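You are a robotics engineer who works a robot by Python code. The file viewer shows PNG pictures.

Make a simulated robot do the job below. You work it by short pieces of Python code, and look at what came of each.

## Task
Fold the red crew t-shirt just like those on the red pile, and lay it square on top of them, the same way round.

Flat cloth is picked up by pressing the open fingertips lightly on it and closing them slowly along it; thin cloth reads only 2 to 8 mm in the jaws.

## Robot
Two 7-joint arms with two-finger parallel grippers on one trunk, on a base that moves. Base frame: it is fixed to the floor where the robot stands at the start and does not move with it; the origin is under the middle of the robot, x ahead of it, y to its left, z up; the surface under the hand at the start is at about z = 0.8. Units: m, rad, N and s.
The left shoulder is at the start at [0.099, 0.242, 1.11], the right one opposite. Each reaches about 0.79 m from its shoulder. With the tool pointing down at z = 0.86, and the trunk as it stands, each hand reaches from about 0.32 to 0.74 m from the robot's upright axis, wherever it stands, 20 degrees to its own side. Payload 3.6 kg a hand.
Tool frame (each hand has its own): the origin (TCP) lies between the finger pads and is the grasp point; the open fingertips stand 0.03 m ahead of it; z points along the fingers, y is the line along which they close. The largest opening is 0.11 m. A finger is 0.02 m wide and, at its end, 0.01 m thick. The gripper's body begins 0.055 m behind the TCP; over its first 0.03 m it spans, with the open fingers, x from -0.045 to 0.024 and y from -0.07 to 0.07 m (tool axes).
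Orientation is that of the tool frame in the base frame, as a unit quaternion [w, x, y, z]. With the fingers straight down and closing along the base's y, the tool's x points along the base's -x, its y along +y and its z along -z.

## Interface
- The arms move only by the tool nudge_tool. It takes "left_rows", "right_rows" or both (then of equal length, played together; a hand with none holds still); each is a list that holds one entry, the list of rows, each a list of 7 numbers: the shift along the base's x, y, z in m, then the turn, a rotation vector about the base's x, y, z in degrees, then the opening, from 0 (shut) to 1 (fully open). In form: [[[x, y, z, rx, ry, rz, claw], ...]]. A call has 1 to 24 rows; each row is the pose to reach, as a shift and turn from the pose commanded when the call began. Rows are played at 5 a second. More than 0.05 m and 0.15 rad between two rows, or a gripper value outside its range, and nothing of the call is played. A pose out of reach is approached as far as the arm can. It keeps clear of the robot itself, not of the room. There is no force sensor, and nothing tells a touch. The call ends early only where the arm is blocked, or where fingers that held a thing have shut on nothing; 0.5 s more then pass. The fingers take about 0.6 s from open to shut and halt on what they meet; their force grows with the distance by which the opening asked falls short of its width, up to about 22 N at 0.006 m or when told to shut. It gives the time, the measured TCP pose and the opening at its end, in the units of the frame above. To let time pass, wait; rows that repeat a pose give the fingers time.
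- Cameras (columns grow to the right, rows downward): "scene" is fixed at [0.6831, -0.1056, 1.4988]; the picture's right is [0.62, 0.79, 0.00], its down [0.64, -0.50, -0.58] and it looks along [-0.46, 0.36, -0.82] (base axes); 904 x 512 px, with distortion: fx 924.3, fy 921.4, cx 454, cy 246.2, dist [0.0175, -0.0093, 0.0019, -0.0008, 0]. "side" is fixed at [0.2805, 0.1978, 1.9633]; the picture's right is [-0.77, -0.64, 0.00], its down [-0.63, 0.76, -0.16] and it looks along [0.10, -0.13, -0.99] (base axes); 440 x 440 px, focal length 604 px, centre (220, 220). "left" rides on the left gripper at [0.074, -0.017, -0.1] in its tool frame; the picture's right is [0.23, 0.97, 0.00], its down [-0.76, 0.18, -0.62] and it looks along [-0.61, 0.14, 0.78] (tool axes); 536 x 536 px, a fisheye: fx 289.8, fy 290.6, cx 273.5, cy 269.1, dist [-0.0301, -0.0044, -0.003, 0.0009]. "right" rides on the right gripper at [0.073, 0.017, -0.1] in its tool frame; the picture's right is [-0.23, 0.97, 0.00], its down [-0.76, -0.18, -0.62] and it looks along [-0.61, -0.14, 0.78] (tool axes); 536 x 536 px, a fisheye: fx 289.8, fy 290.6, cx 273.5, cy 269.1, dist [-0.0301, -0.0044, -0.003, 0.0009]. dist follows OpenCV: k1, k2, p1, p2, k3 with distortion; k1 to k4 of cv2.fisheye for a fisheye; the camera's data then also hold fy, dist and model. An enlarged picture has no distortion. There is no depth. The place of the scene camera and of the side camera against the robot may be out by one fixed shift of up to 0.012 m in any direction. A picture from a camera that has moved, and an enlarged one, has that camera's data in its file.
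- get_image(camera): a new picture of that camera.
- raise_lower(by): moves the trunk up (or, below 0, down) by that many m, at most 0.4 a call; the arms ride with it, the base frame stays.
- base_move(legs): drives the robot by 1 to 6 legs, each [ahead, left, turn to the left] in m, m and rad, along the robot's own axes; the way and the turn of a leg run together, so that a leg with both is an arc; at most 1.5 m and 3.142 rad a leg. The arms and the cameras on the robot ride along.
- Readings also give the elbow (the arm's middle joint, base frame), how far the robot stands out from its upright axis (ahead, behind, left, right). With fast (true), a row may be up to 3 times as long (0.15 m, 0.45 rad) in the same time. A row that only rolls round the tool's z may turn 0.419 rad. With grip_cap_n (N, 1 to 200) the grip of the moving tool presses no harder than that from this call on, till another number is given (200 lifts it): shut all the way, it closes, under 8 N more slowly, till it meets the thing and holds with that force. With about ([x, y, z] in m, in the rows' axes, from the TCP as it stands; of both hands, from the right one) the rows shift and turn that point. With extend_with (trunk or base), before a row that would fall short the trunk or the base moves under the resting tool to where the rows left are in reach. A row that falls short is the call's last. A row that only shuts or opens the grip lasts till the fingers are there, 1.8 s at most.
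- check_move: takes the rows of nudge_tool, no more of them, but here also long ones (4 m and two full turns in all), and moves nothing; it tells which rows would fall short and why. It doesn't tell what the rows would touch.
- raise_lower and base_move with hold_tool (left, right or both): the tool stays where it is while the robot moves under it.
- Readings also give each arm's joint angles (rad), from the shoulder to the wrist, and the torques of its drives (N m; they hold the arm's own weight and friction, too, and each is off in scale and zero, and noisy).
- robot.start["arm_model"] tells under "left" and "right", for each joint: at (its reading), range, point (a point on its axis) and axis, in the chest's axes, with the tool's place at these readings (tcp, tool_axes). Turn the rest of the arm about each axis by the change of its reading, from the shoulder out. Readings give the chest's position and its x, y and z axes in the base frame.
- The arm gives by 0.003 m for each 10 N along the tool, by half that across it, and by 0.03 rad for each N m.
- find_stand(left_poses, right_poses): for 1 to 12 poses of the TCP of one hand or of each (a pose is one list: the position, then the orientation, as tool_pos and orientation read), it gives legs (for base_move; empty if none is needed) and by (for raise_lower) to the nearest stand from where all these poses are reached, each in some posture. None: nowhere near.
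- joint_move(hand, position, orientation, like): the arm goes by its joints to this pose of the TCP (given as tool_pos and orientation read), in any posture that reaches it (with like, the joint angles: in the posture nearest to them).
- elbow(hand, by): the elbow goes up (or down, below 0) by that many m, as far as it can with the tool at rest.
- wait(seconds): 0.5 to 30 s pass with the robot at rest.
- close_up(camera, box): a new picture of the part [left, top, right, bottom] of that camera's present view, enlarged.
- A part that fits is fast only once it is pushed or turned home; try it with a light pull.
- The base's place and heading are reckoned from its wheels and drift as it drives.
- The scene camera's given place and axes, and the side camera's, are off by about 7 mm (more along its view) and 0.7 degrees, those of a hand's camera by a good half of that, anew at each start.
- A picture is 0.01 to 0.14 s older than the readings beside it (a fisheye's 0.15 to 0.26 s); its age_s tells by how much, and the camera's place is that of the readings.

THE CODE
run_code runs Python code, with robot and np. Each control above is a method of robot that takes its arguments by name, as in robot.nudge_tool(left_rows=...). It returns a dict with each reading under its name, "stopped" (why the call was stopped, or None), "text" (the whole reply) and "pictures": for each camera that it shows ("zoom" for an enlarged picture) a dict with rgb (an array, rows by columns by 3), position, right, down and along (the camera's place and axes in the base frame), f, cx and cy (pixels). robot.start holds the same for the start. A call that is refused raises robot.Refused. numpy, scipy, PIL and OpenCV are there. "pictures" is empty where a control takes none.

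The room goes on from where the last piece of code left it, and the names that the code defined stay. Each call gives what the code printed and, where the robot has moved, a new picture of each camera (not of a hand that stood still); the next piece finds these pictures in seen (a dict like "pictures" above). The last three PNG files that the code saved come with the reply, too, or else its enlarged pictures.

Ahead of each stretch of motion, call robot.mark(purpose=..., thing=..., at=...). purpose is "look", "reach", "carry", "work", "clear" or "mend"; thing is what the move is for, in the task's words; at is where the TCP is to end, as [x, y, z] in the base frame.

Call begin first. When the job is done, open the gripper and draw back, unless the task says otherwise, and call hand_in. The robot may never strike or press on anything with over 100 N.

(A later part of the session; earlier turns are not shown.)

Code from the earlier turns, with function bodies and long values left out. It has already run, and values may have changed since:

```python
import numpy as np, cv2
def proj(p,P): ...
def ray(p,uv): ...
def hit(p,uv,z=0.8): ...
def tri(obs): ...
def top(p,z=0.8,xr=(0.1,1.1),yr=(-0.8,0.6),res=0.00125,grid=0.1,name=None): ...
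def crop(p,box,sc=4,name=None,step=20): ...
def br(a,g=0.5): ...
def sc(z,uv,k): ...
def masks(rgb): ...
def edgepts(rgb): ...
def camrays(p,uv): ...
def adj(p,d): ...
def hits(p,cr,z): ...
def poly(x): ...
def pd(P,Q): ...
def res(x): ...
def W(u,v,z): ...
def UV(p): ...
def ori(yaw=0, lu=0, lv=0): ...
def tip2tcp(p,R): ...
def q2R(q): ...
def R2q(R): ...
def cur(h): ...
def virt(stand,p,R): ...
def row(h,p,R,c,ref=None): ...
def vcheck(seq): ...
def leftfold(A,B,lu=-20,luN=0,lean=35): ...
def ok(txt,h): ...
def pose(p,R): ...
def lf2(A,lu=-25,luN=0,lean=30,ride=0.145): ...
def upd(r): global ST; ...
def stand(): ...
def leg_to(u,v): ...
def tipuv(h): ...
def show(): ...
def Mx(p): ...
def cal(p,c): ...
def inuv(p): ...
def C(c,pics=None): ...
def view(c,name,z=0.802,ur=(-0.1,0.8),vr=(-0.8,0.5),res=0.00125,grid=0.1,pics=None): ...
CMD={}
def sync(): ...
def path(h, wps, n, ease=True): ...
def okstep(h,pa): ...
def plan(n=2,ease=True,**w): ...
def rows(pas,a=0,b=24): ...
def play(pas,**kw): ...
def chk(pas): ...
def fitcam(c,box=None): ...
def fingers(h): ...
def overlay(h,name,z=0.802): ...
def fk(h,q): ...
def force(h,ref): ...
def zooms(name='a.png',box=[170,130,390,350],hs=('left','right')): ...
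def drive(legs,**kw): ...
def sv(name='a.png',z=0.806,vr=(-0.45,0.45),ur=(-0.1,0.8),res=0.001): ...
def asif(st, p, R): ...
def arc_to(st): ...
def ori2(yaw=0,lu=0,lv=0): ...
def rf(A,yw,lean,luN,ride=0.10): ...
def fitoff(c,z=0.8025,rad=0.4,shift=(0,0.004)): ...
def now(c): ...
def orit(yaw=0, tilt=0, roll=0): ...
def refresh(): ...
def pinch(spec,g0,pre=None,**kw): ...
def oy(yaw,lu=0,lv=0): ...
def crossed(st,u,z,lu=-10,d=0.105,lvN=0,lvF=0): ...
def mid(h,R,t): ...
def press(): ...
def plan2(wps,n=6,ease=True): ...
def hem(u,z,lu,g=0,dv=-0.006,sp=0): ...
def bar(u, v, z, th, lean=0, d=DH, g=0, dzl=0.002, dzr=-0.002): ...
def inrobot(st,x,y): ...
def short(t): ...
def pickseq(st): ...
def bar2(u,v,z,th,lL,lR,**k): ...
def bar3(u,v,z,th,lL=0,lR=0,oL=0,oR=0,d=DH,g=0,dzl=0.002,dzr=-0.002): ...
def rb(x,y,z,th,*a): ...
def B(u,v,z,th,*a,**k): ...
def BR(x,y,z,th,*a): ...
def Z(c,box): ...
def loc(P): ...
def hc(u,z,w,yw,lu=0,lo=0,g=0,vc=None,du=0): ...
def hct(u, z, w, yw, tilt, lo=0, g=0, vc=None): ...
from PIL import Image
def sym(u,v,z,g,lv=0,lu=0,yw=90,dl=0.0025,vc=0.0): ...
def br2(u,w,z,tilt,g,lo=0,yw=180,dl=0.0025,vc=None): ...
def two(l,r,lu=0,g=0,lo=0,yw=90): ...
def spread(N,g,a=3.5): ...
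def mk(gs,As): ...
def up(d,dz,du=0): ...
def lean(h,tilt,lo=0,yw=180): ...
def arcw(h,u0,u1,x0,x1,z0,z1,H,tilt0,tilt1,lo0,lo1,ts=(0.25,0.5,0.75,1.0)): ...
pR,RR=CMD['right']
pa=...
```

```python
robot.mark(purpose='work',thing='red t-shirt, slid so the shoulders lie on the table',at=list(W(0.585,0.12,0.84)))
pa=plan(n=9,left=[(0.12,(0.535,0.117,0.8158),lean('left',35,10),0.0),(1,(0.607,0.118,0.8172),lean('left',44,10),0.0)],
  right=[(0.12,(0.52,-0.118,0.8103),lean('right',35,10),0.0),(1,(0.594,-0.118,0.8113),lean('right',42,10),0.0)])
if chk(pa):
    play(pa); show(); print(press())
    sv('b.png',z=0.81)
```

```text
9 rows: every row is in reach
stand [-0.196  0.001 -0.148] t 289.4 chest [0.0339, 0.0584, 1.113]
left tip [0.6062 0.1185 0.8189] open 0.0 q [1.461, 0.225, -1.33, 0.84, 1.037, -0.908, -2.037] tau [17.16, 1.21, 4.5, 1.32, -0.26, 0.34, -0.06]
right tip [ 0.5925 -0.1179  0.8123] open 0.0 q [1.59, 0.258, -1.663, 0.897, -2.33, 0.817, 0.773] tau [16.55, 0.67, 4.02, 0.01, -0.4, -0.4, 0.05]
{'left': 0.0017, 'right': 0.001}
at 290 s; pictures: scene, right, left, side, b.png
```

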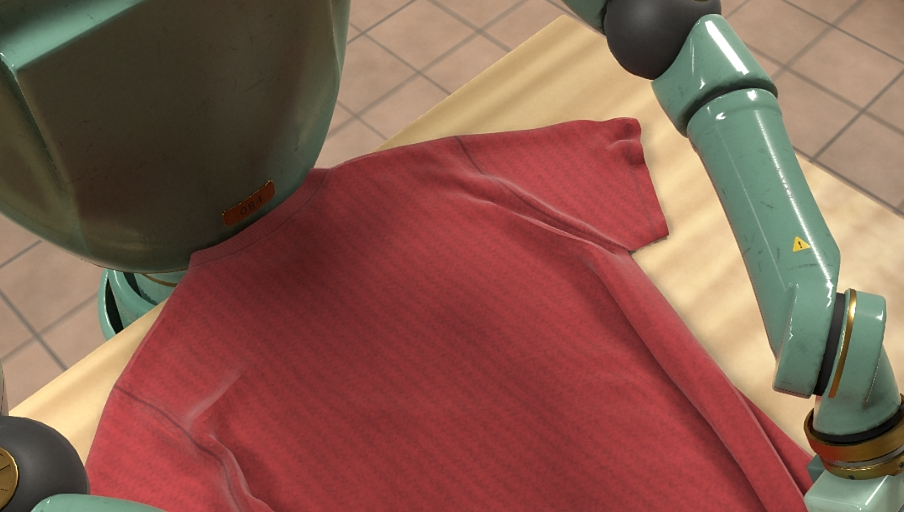

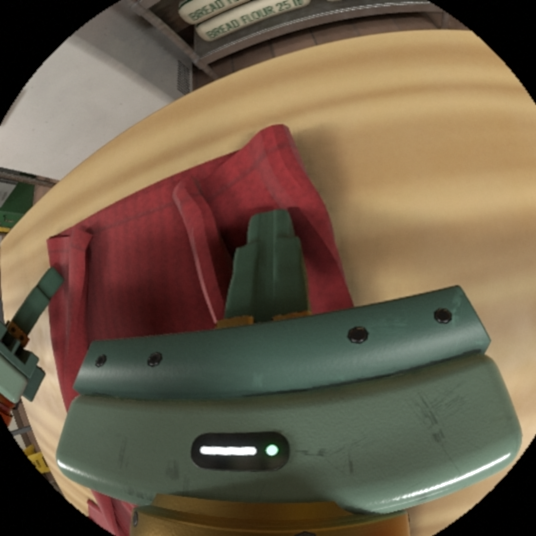

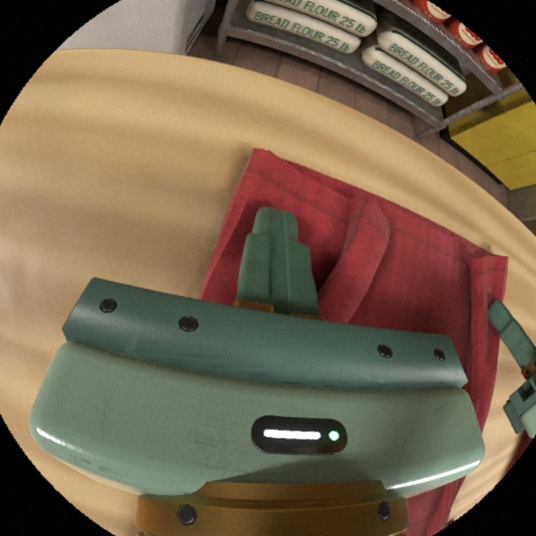

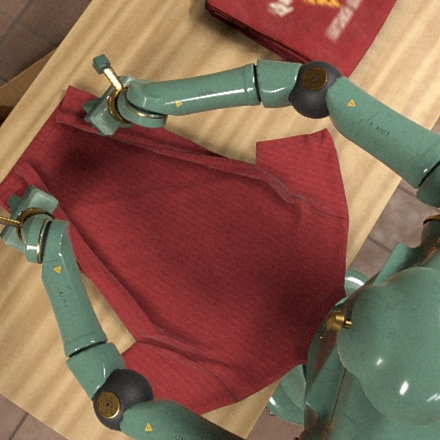

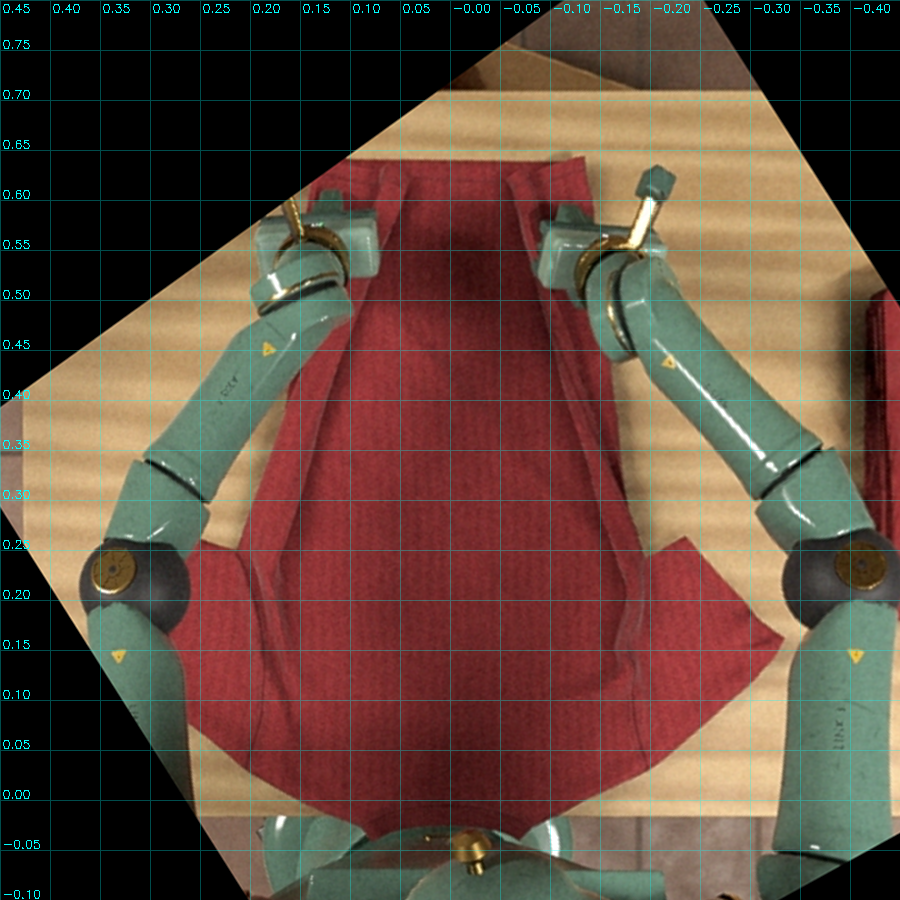

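```python
VC=0.002
print([ (j['range']) for j in (robot.start['arm_model']['left']['joints'] if 'joints' in robot.start['arm_model']['left'] else [])])
for us in (-0.3,-0.35):
 for tl,lo in ((0,-45),(15,-45),(25,-40),(15,-35),(25,-30)):
  for h,s in (('left',1),('right',-1)):
    st=(us,0,0)
    seq=[(tuple(stand()),{h:((0.5,s*0.16,0.88),lean(h,30,5))}),(st,{h:((0.15,s*0.32,0.81),lean(h,0,0))}),(st,{h:((0.12,s*0.26,0.94),lean(h,tl*0.3,0))}),(st,{h:((0.11,s*0.13,0.98),lean(h,tl*0.6,lo*0.3))}),(st,{h:((0.11,s*0.0,0.92),lean(h,tl,lo*0.7))}),(st,{h:((0.11,-s*0.08,0.83),lean(h,tl,lo))})]
    t=vcheck(seq)['text']
    print(us,tl,lo,h,t[:230])
```

```text
[]
-0.3 0 -45 left left hand would fall short: row 6 (row 6: joint 2, 5 at its end (1 is at the shoulder); short by 0.047 m and 0.105 rad; no clear posture reaches the last pose from here; it does with the base 0.0 m ahead and -0.1 to the left; it d
-0.3 0 -45 right right hand would fall short: row 6 (row 6: the arm would meet the other arm; short by 0.056 m and 0.105 rad; no clear posture reaches the last pose from here; it does with the base 0.071 m ahead and 0.071 to the left; it does with
-0.3 15 -45 left left hand would fall short: row 6 (row 6: joint 2, 6 at its end (1 is at the shoulder); short by 0.043 m and 0.087 rad; no clear posture reaches the last pose from here; it does with the base -0.071 m ahead and -0.071 to the left;
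-0.3 15 -45 right right hand would fall short: row 6 (row 6: joint 2, 5 at its end (1 is at the shoulder); short by 0.047 m and 0.105 rad; no clear posture reaches the last pose from here; it does with the base 0.071 m ahead and 0.071 to the left; 
-0.3 25 -40 left left hand would fall short: row 6 (row 6: joint 2, 6 at its end (1 is at the shoulder); short by 0.024 m and 0.035 rad; no clear posture reaches the last pose from here; it does with the base -0.071 m ahead and -0.071 to the left;
-0.3 25 -40 right right hand would fall short: row 6 (row 6: joint 2, 5 at its end (1 is at the shoulder); short by 0.034 m and 0.07 rad; no clear posture reaches the last pose from here; it does with the base 0.071 m ahead and 0.071 to the left; i
-0.3 15 -35 left left hand would fall short: row 6 (row 6: joint 2, 6 at its end (1 is at the shoulder); short by 0.006 m and 0.017 rad; no clear posture reaches the last pose from here; it does with the base -0.071 m ahead and -0.071 to the left;
-0.3 15 -35 right right hand would fall short: row 6 (row 6: joint 2, 5 at its end (1 is at the shoulder); short by 0.012 m and 0.017 rad; no clear posture reaches the last pose from here; it does with the base 0.071 m ahead and 0.071 to the left; 
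-0.3 25 -30 left every row is in reach
-0.3 25 -30 right every row is in reach
-0.35 0 -45 left left hand would fall short: row 6 (row 6: joint 2 at its end (1 is at the shoulder); short by 0.062 m and 0.122 rad; no clear posture reaches the last pose from here; it does with the base 0.0 m ahead and -0.1 to the left; it does
-0.35 0 -45 right right hand would fall short: row 6 (row 6: joint 2 at its end (1 is at the shoulder); short by 0.061 m and 0.122 rad; no clear posture reaches the last pose from here; it does with the base 0.071 m ahead and 0.071 to the left; it 
-0.35 15 -45 left left hand would fall short: row 6 (row 6: joint 2, 6 at its end (1 is at the shoulder); short by 0.04 m and 0.07 rad; no clear posture reaches the last pose from here; it does with the base 0.0 m ahead and -0.1 to the left; it doe
-0.35 15 -45 right right hand would fall short: row 6 (row 6: joint 2 at its end (1 is at the shoulder); short by 0.05 m and 0.105 rad; no clear posture reaches the last pose from here; it does with the base 0.071 m ahead and 0.071 to the left; it d
-0.35 25 -40 left left hand would fall short: row 6 (row 6: joint 2, 6 at its end (1 is at the shoulder); short by 0.015 m and 0.017 rad; no clear posture reaches the last pose from here; it does with the base -0.071 m ahead and -0.071 to the left;
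-0.35 25 -40 right right hand would fall short: row 6 (row 6: joint 2, 5 at its end (1 is at the shoulder); short by 0.028 m and 0.052 rad; no clear posture reaches the last pose from here; it does with the base 0.071 m ahead and 0.071 to the left; 
-0.35 15 -35 left left hand would fall short: row 6 (row 6: joint 2 at its end (1 is at the shoulder); short by 0.006 m and 0.017 rad; no clear posture reaches the last pose from here; it does with the base -0.071 m ahead and -0.071 to the left; it
-0.35 15 -35 right right hand would fall short: row 6 (row 6: the arm would meet the other arm; short by 0.022 m and 0.035 rad; no clear posture reaches the last pose from here; it does with the base 0.071 m ahead and 0.071 to the left; it does with
-0.35 25 -30 left every row is in reach
-0.35 25 -30 right every row is in reach
at 290 s; pictures: scene, side
```

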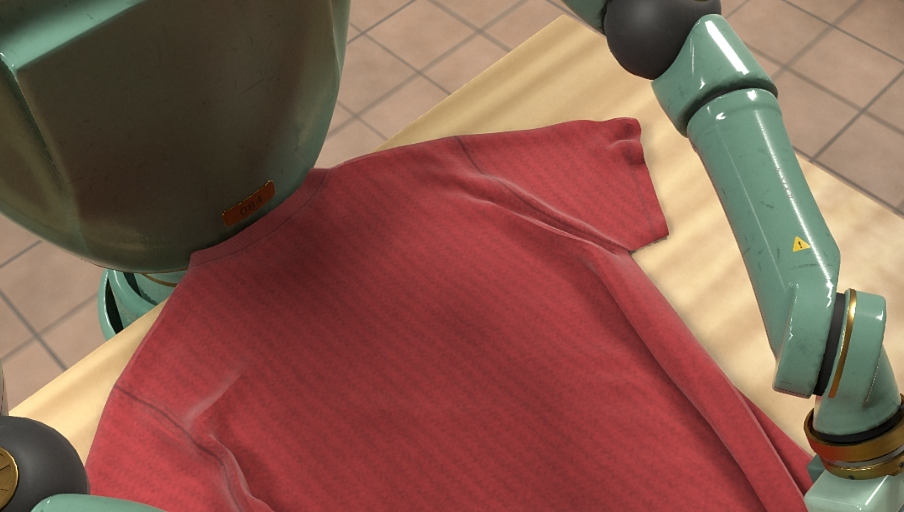

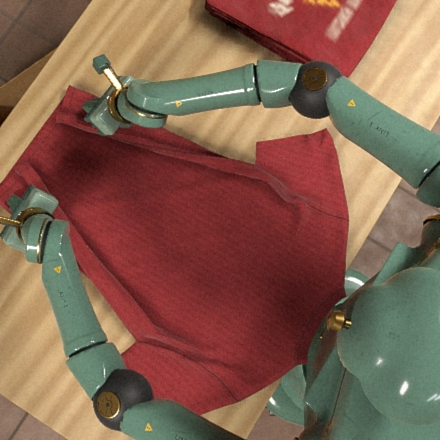

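```python
Sc=now('scene'); print(hit(Sc,(637,119),0.815),hit(Sc,(667,236),0.805),hit(Sc,(459,136),0.805))
S2=(-0.31,0.0,0); du=stand()[0]-S2[0]
robot.mark(purpose='reach',thing='sleeves of the red t-shirt',at=list(W(0.14,0.32,0.89)))
def both(u,w,z,tl,lo,g,yw=180): return dict(left=((u,VC+w,z+0.003),lean('left',tl,lo,yw),g),right=((u,VC-w,z),lean('right',tl,lo,yw),g))
pa=plan2([(0.2,both(0.575,0.12,0.86,40,10,0.0)),(0.6,both(0.42,0.22,0.89,20,5,0.025)),(1,both(0.15+du,0.315,0.865,5,0,0.04))],n=10)
if chk(pa):
    play(pa); r=drive([leg_to(S2[0],S2[1])]); print(r['stopped']); show()
    refresh()
    a=overlay('left',None,0.81); b=overlay('right',None,0.81); Image.fromarray(np.hstack([a,b])).save('a.png')
    sv('b.png',z=0.81)
```

```text
[0.1592699  0.34421307 0.815     ] [0.26828012 0.25367689 0.805     ] [0.03932743 0.20802819 0.805     ]
15 rows: every row is in reach
None
stand [-0.306  0.    -0.09 ] t 294.6 chest [-0.079, 0.0444, 1.1149]
left tip [0.1513 0.3161 0.8696] open 0.0404 q [1.567, 1.21, -1.386, 2.105, 2.014, -1.857, -1.662] tau [9.42, 2.41, 6.81, -0.34, -0.14, 0.17, -0.13]
right tip [ 0.1501 -0.3137  0.8662] open 0.039 q [2.0, 1.18, -1.901, 2.105, -2.126, 1.621, 0.438] tau [8.7, -1.78, 5.51, -0.56, -0.23, -0.19, 0.08]
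at 295 s; pictures: scene, right, left, side, a.png, b.png
```

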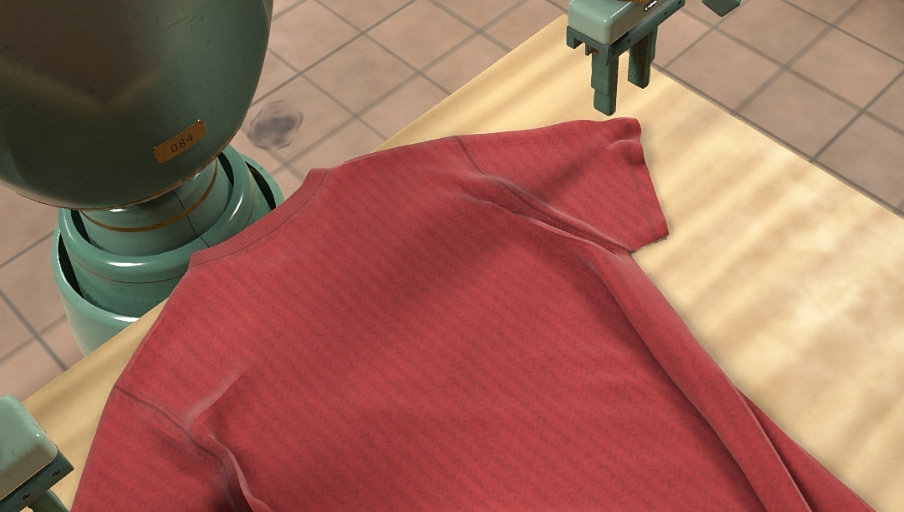

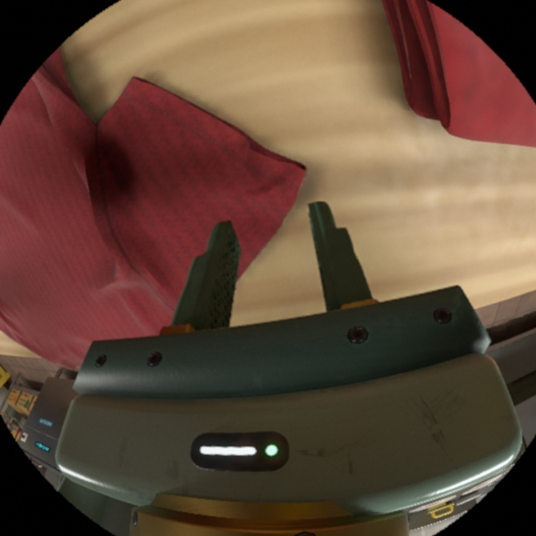

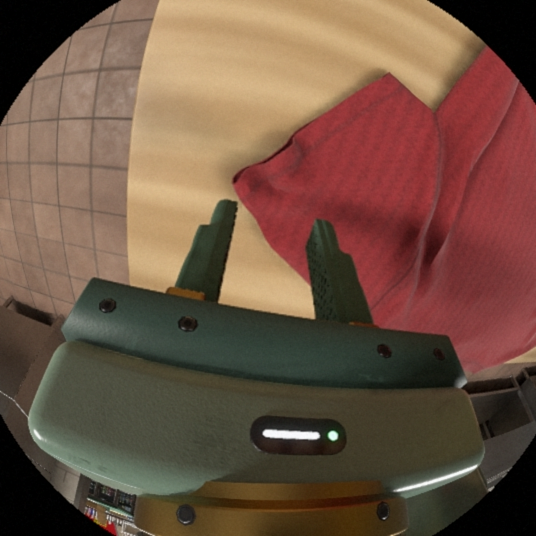

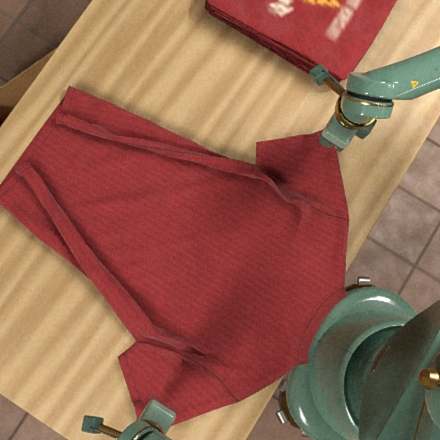

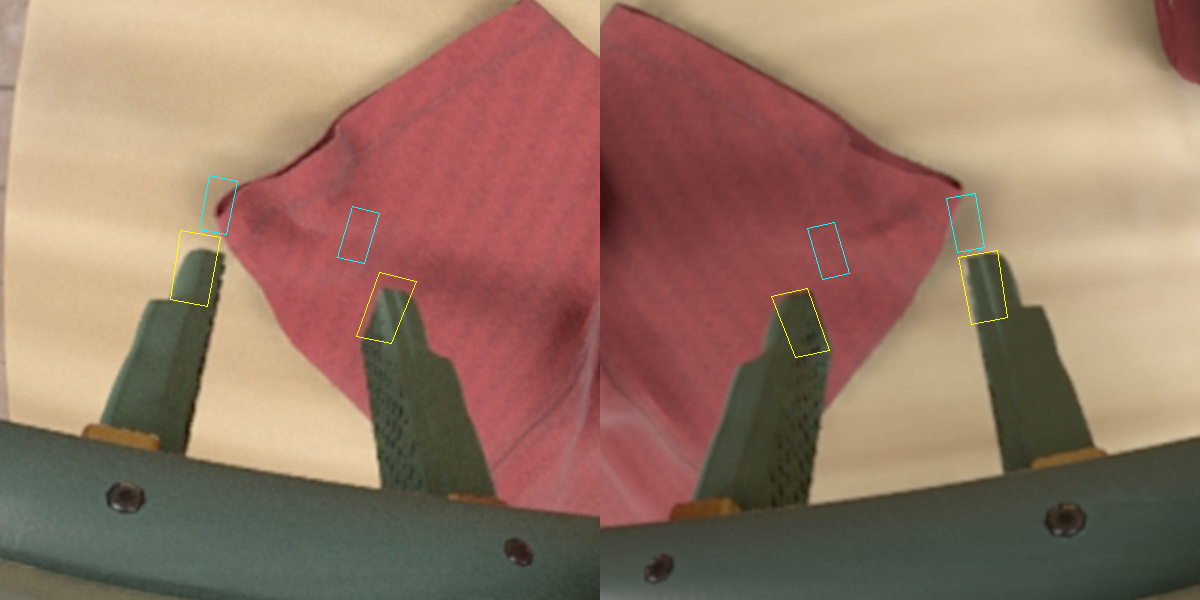

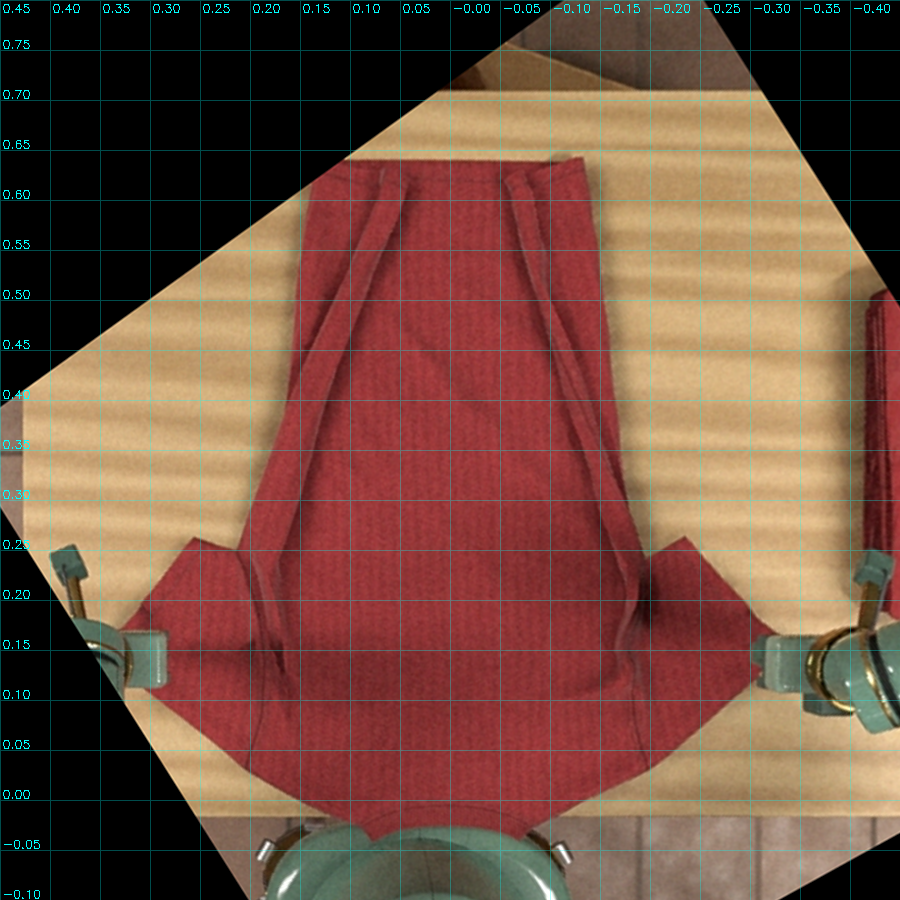

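```python
robot.mark(purpose='reach',thing='sleeves of the red t-shirt',at=list(W(0.148,0.325,0.835)))
pa=plan(n=4,left=[(1,(0.151,0.325,0.8045),lean('left',5),0.045)],right=[(1,(0.161,-0.321,0.801),lean('right',5),0.045)])
play(pa); pr=press(); print(pr)
pre={h:float(np.clip(pr[h]-0.0018,-0.002,0.002)) for h in pr}
pinch({'left':(0,0,0),'right':(0,0,0)},0.045,pre=pre); show()
refresh(); zooms('a.png',[190,130,370,310])
```

```text
{'left': 0.0017, 'right': 0.0015}
stand [-0.306  0.    -0.09 ] t 299.8 chest [-0.0788, 0.0444, 1.1149]
left tip [0.1516 0.3245 0.8061] open 0.0034 q [1.405, 1.206, -1.403, 2.056, 1.805, -1.679, -1.77] tau [7.83, 4.15, 5.07, -0.25, -0.24, -0.02, -0.08]
right tip [ 0.1618 -0.3208  0.8028] open 0.0027 q [1.834, 1.14, -1.92, 2.007, -2.173, 1.454, 0.476] tau [7.92, -0.02, 3.65, -0.35, -0.23, 0.1, 0.02]
at 300 s; pictures: scene, right, left, side, a.png
```

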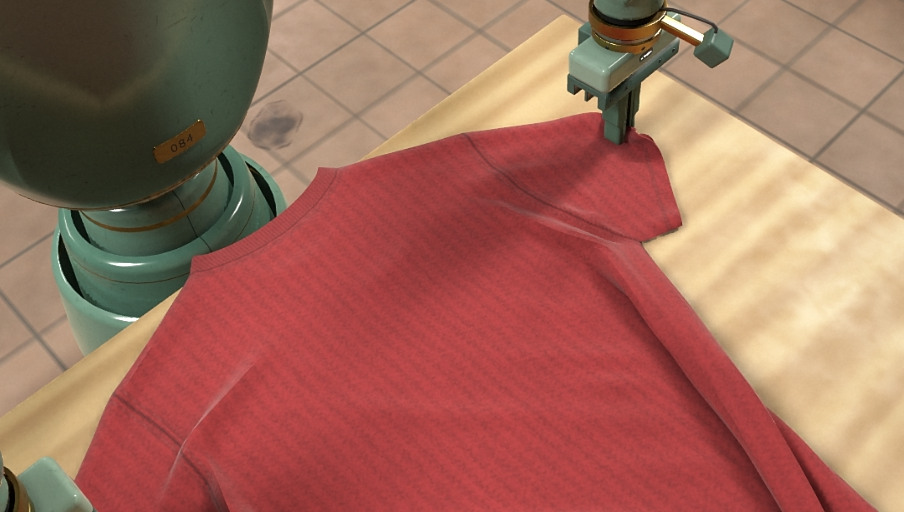

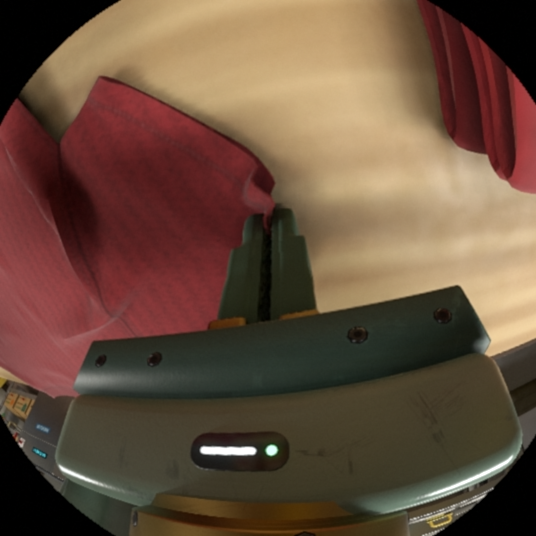

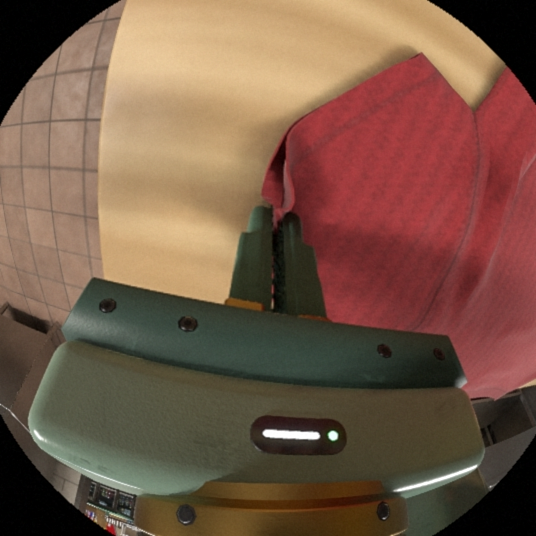

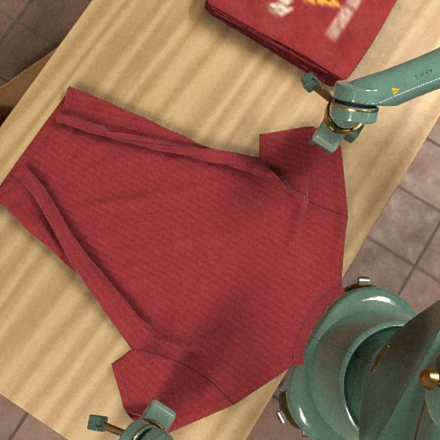

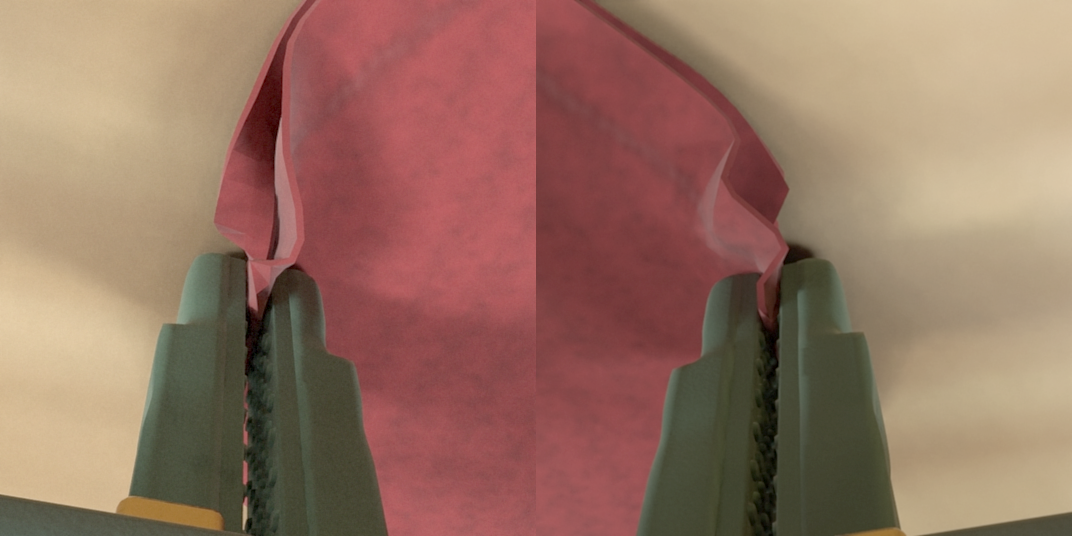

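```python
def sleeve(h,xe,ue=0.125,ze=0.835):
    s=1 if h=='left' else -1
    return [(0.22,(0.145,VC+s*0.295,0.885),lean(h,8,0),0),(0.5,(0.133,VC+s*0.165,0.955),lean(h,15,-12),0),(0.78,(ue,VC+s*0.03,0.91),lean(h,22,-24),0),(1,(ue,VC+s*xe,ze),lean(h,25,-31),0)]
pa=plan(n=18,left=sleeve('left',-0.035))
if chk(pa):
    robot.mark(purpose='work',thing='left sleeve of the red t-shirt, folded over the back',at=list(W(0.113,-0.05,0.858)))
    play(pa); show(); print(press())
    sv('b.png',z=0.81)
```

```text
18 rows: every row is in reach
stand [-0.306  0.    -0.09 ] t 303.9 chest [-0.0782, 0.0449, 1.1146]
left tip [ 0.1254 -0.0328  0.8342] open 0.0034 q [1.859, -0.286, -1.96, 1.609, 2.152, -2.238, -0.557] tau [11.79, 1.5, 6.47, -1.24, -0.26, -0.3, -0.07]
right tip [ 0.1619 -0.3207  0.8027] open 0.0027 q [1.836, 1.14, -1.922, 2.007, -2.173, 1.457, 0.475] tau [7.57, 0.2, 3.66, -0.46, -0.3, -0.07, 0.05]
{'left': -0.0008, 'right': 0.002}
at 304 s; pictures: scene, left, side, b.png
```

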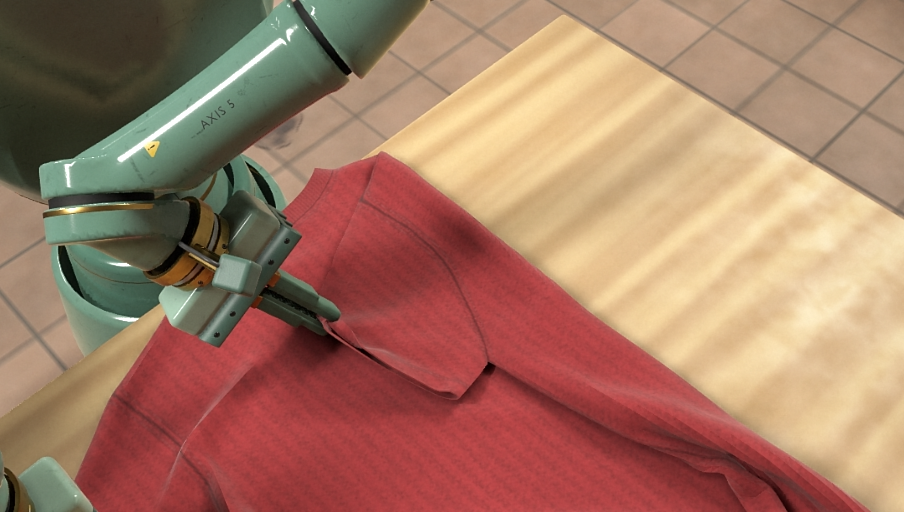

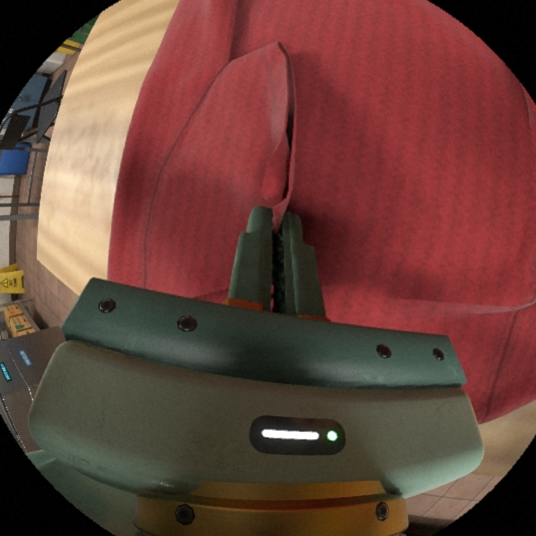

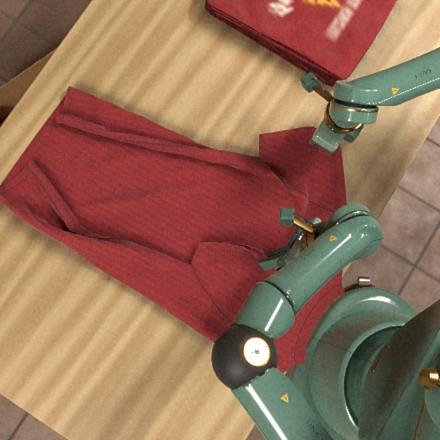

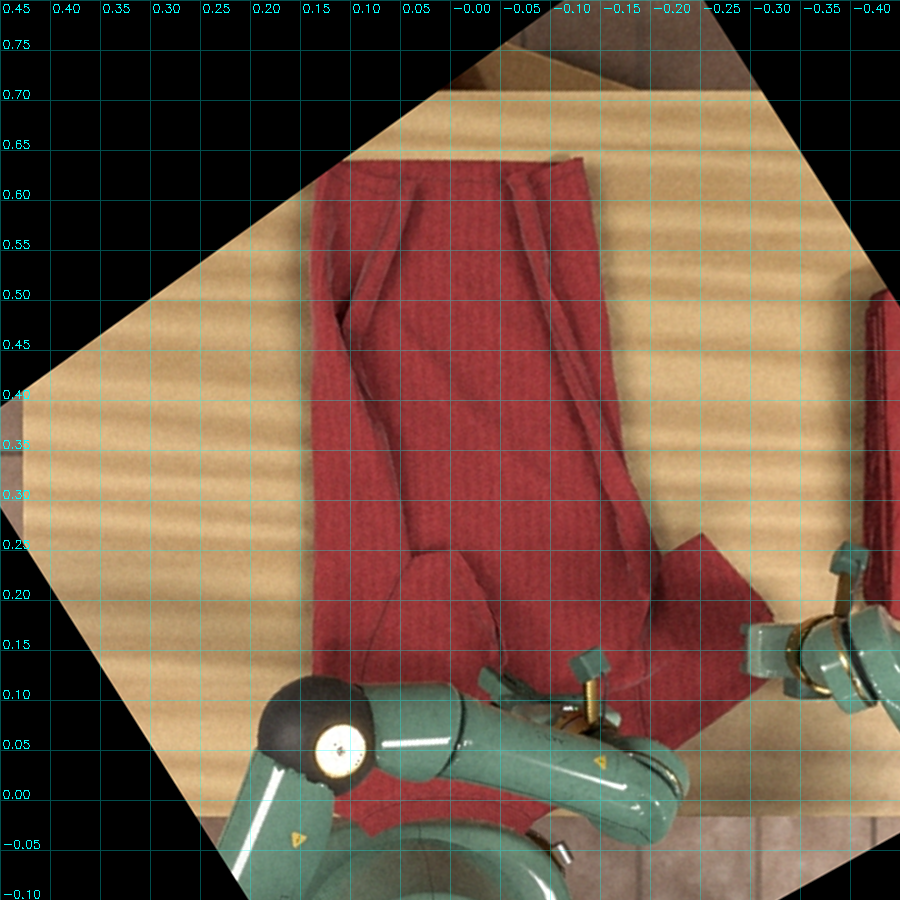

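```python
Sc=now('scene')
for nm,p in [('sh corner',(382,152)),('collar L',(315,168)),('crest',(440,192)),('crest',(520,256)),('crest',(640,345)),('sh point',(361,200)),('armpit',(489,363))]:
    print(nm,hit(Sc,p,0.812).round(3))
top(Sc,z=0.812,xr=(-0.1,0.55),yr=(-0.3,0.3),res=0.0007,grid=0.05,name='a.png');
```

```text
sh corner [0.004 0.135 0.812]
collar L [-0.028  0.074  0.812]
crest [0.082 0.139 0.812]
crest [0.189 0.137 0.812]
crest [0.325 0.14  0.812]
sh point [0.035 0.079 0.812]
armpit [0.245 0.037 0.812]
at 304 s; pictures: a.png
```

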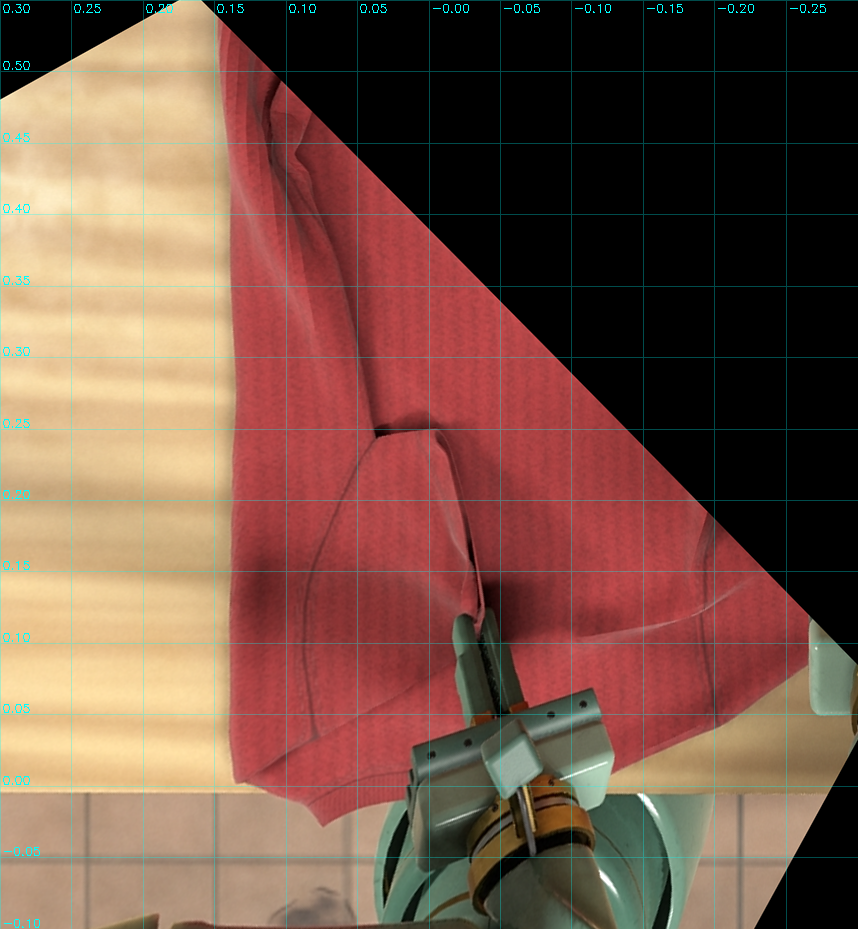

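```python
robot.mark(purpose='clear',thing='left sleeve of the red t-shirt',at=list(W(0.2,0.2,0.94)))
pa=plan(n=3,ease=False,left=[(0.5,(0.125,-0.036,0.826),lean('left',25,-33),0.0),(1,(0.125,-0.036,0.826),lean('left',25,-33),0.022)])
pb=None
if chk(pa):
    play(pa)
    pb=plan(n=10,left=[(0.25,(0.112,-0.062,0.865),lean('left',25,-27),0.022),(0.55,(0.14,0.02,0.92),lean('left',25,-10),0.02),(1,(0.22,0.2,0.91),lean('left',25,0),0.015)])
    if chk(pb): play(pb)
    show(); sv('b.png',z=0.81)
    Image.fromarray(br(robot.close_up(camera='scene',box=[220,200,560,440])['pictures']['zoom']['rgb'],0.65)).save('a.png')
```

```text
3 rows: every row is in reach
13 rows: every row is in reach
stand [-0.306  0.    -0.09 ] t 308.5 chest [-0.0783, 0.0449, 1.1148]
left tip [0.2201 0.2009 0.9091] open 0.0149 q [1.604, 0.88, -1.356, 2.152, 1.702, -1.89, -1.302] tau [12.76, 1.18, 6.81, 0.14, -0.35, -0.1, -0.03]
right tip [ 0.1621 -0.3206  0.8026] open 0.0027 q [1.836, 1.14, -1.922, 2.007, -2.173, 1.456, 0.475] tau [7.7, -0.4, 3.69, -0.49, -0.29, -0.05, 0.06]
at 309 s; pictures: scene, left, side, b.png, a.png
```

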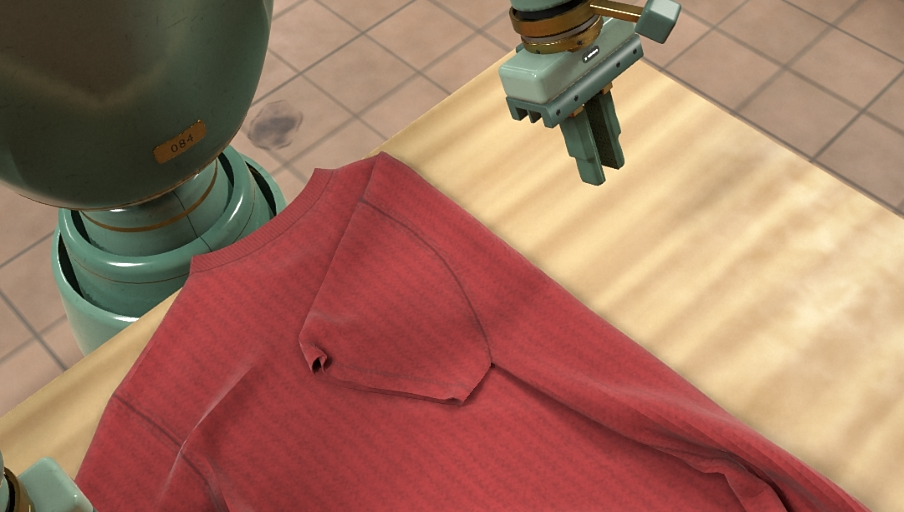

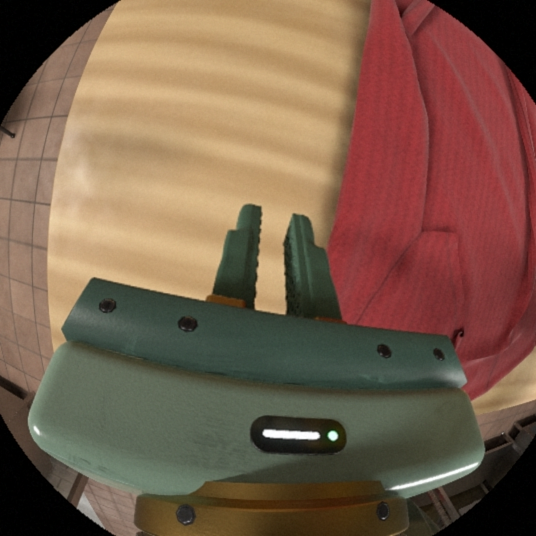

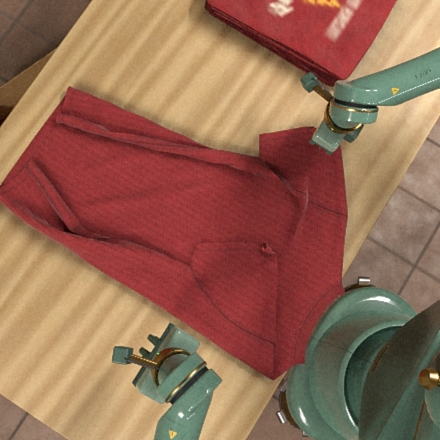

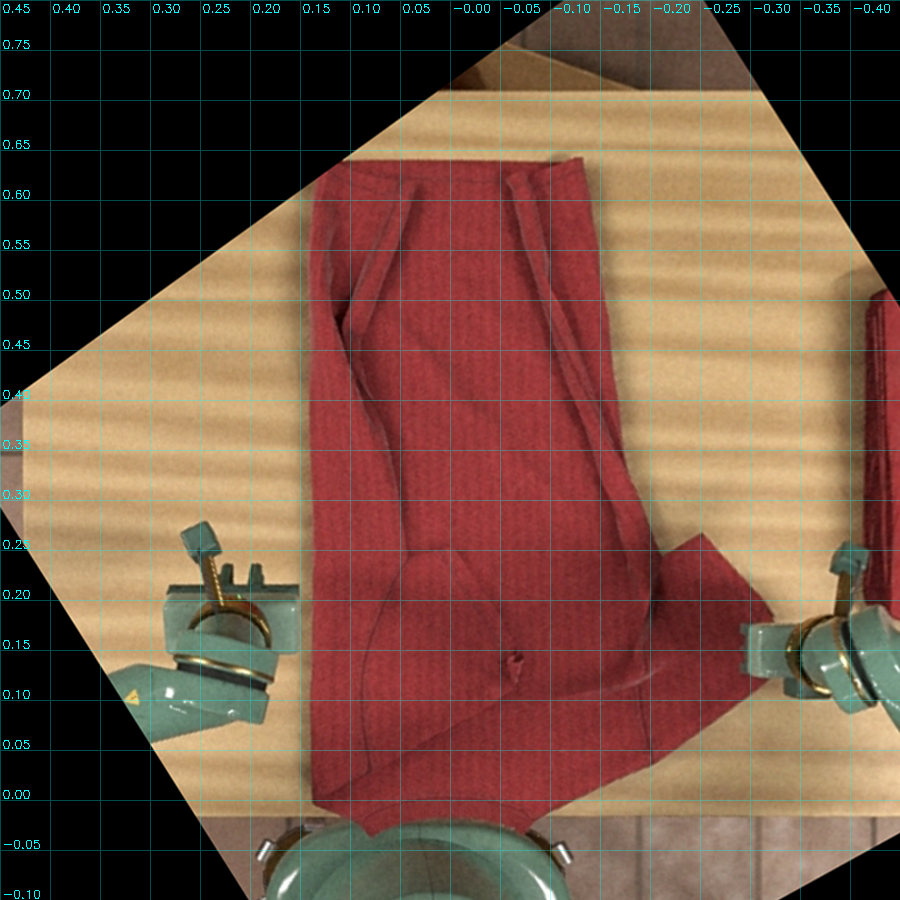

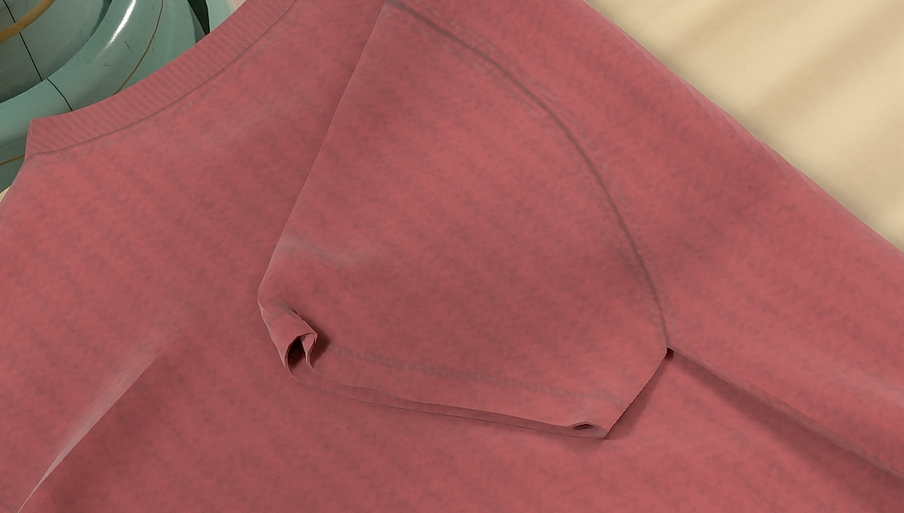

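```python
pa=plan(n=18,right=sleeve('right',-0.033,ze=0.833))
if chk(pa):
    robot.mark(purpose='work',thing='right sleeve of the red t-shirt, folded over the back',at=list(W(0.113,0.05,0.858)))
    play(pa); show(); print(press())
    sv('b.png',z=0.81)
    Sc=now('scene'); top(Sc,z=0.812,xr=(-0.1,0.55),yr=(-0.3,0.3),res=0.0007,grid=0.05,name='a.png')
```

```text
18 rows: every row is in reach
stand [-0.306  0.    -0.09 ] t 312.7 chest [-0.0789, 0.0445, 1.1176]
left tip [0.2206 0.2005 0.9092] open 0.0149 q [1.597, 0.878, -1.358, 2.145, 1.691, -1.885, -1.307] tau [12.0, 2.06, 7.17, -0.23, -0.37, 0.0, -0.1]
right tip [0.1261 0.035  0.8329] open 0.0027 q [1.939, -0.344, -2.04, 1.583, -2.395, 2.065, 1.084] tau [11.6, 1.88, 4.86, -1.15, -0.23, 0.17, 0.05]
{'left': -0.0008, 'right': -0.0001}
at 313 s; pictures: scene, right, side, b.png, a.png
```

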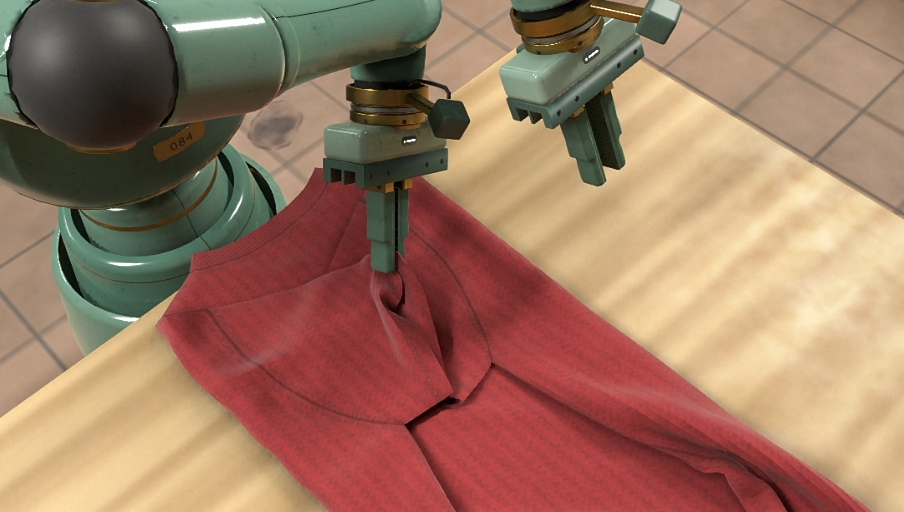

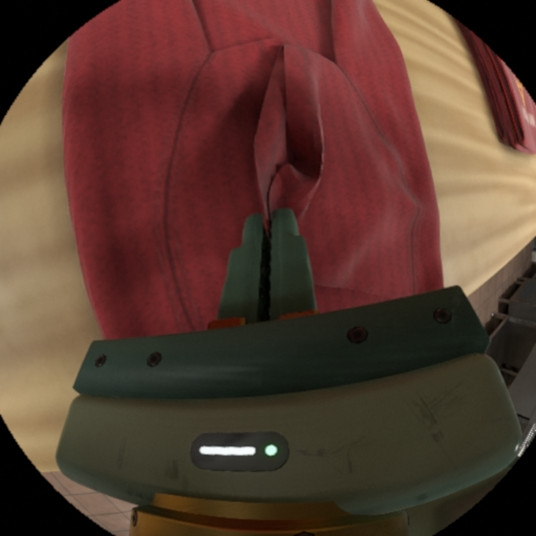

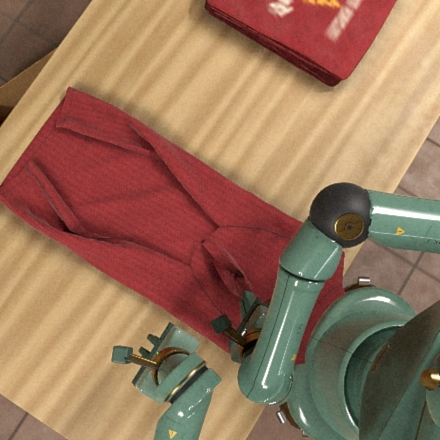

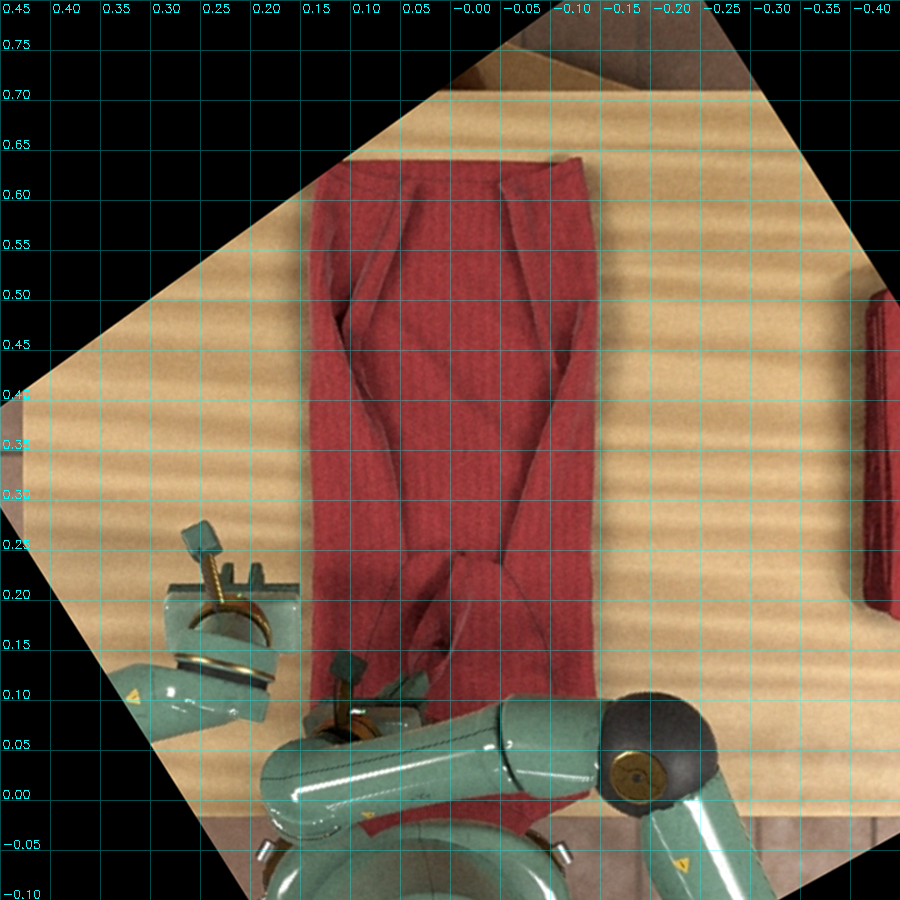

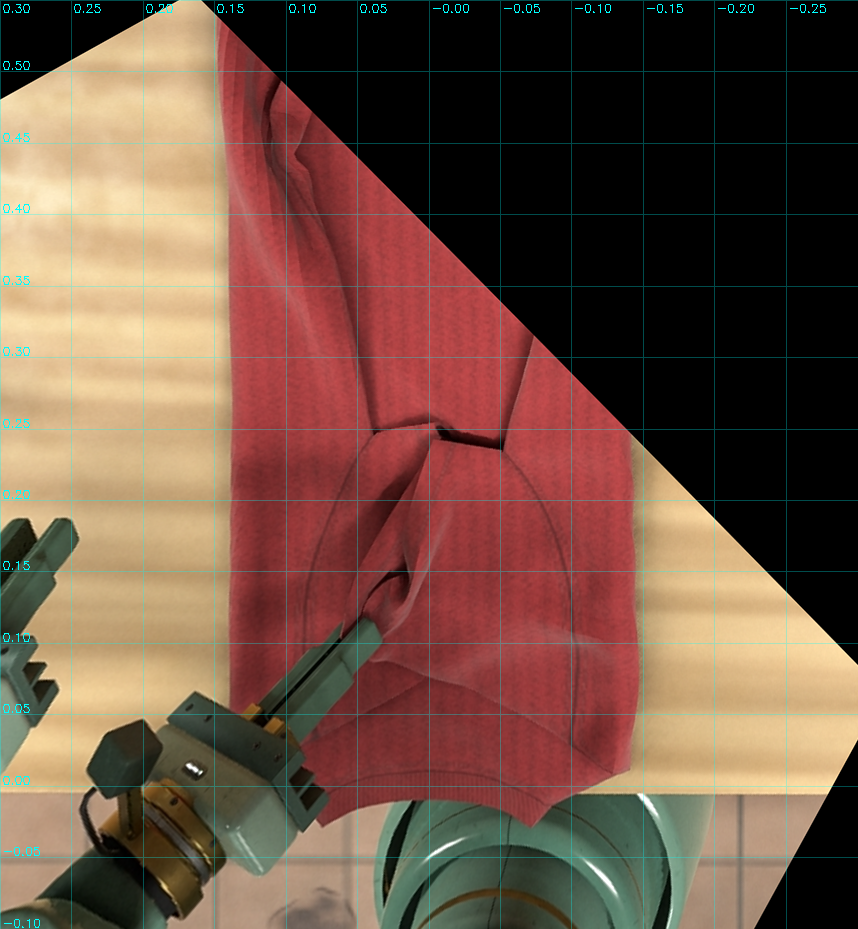

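```python
pa=plan(n=4,ease=False,right=[(0.6,(0.127,0.052,0.828),lean('right',25,-31),0.0),(1,(0.127,0.052,0.828),lean('right',25,-31),0.022)])
if chk(pa):
    play(pa)
    robot.mark(purpose='clear',thing='right sleeve of the red t-shirt',at=list(W(0.2,-0.2,0.94)))
    pb=plan(n=10,right=[(0.25,(0.114,0.074,0.868),lean('right',25,-25),0.022),(0.55,(0.14,-0.01,0.92),lean('right',25,-10),0.02),(1,(0.24,-0.17,0.91),lean('right',25,0),0.015)])
    if chk(pb): play(pb)
    show(); sv('b.png',z=0.81)
    Image.fromarray(br(robot.close_up(camera='scene',box=[140,140,620,500])['pictures']['zoom']['rgb'],0.65)).save('a.png')
    Image.fromarray(cv2.resize(br(robot.close_up(camera='side',box=[0,70,220,290])['pictures']['zoom']['rgb'],0.6),None,fx=2,fy=2,interpolation=cv2.INTER_CUBIC)).save('c.png')
```

```text
4 rows: every row is in reach
13 rows: every row is in reach
stand [-0.306  0.    -0.09 ] t 320.9 chest [-0.0781, 0.0447, 1.1148]
left tip [0.2206 0.2005 0.9091] open 0.0149 q [1.606, 0.88, -1.356, 2.15, 1.702, -1.89, -1.302] tau [12.78, 1.08, 6.94, -0.25, -0.32, -0.06, -0.07]
right tip [ 0.2408 -0.1706  0.9095] open 0.0156 q [1.948, 0.752, -1.761, 2.044, -2.407, 1.588, 0.876] tau [12.8, -0.71, 6.15, -1.32, -0.33, -0.27, -0.01]
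at 321 s; pictures: scene, right, side, b.png, a.png, c.png
```

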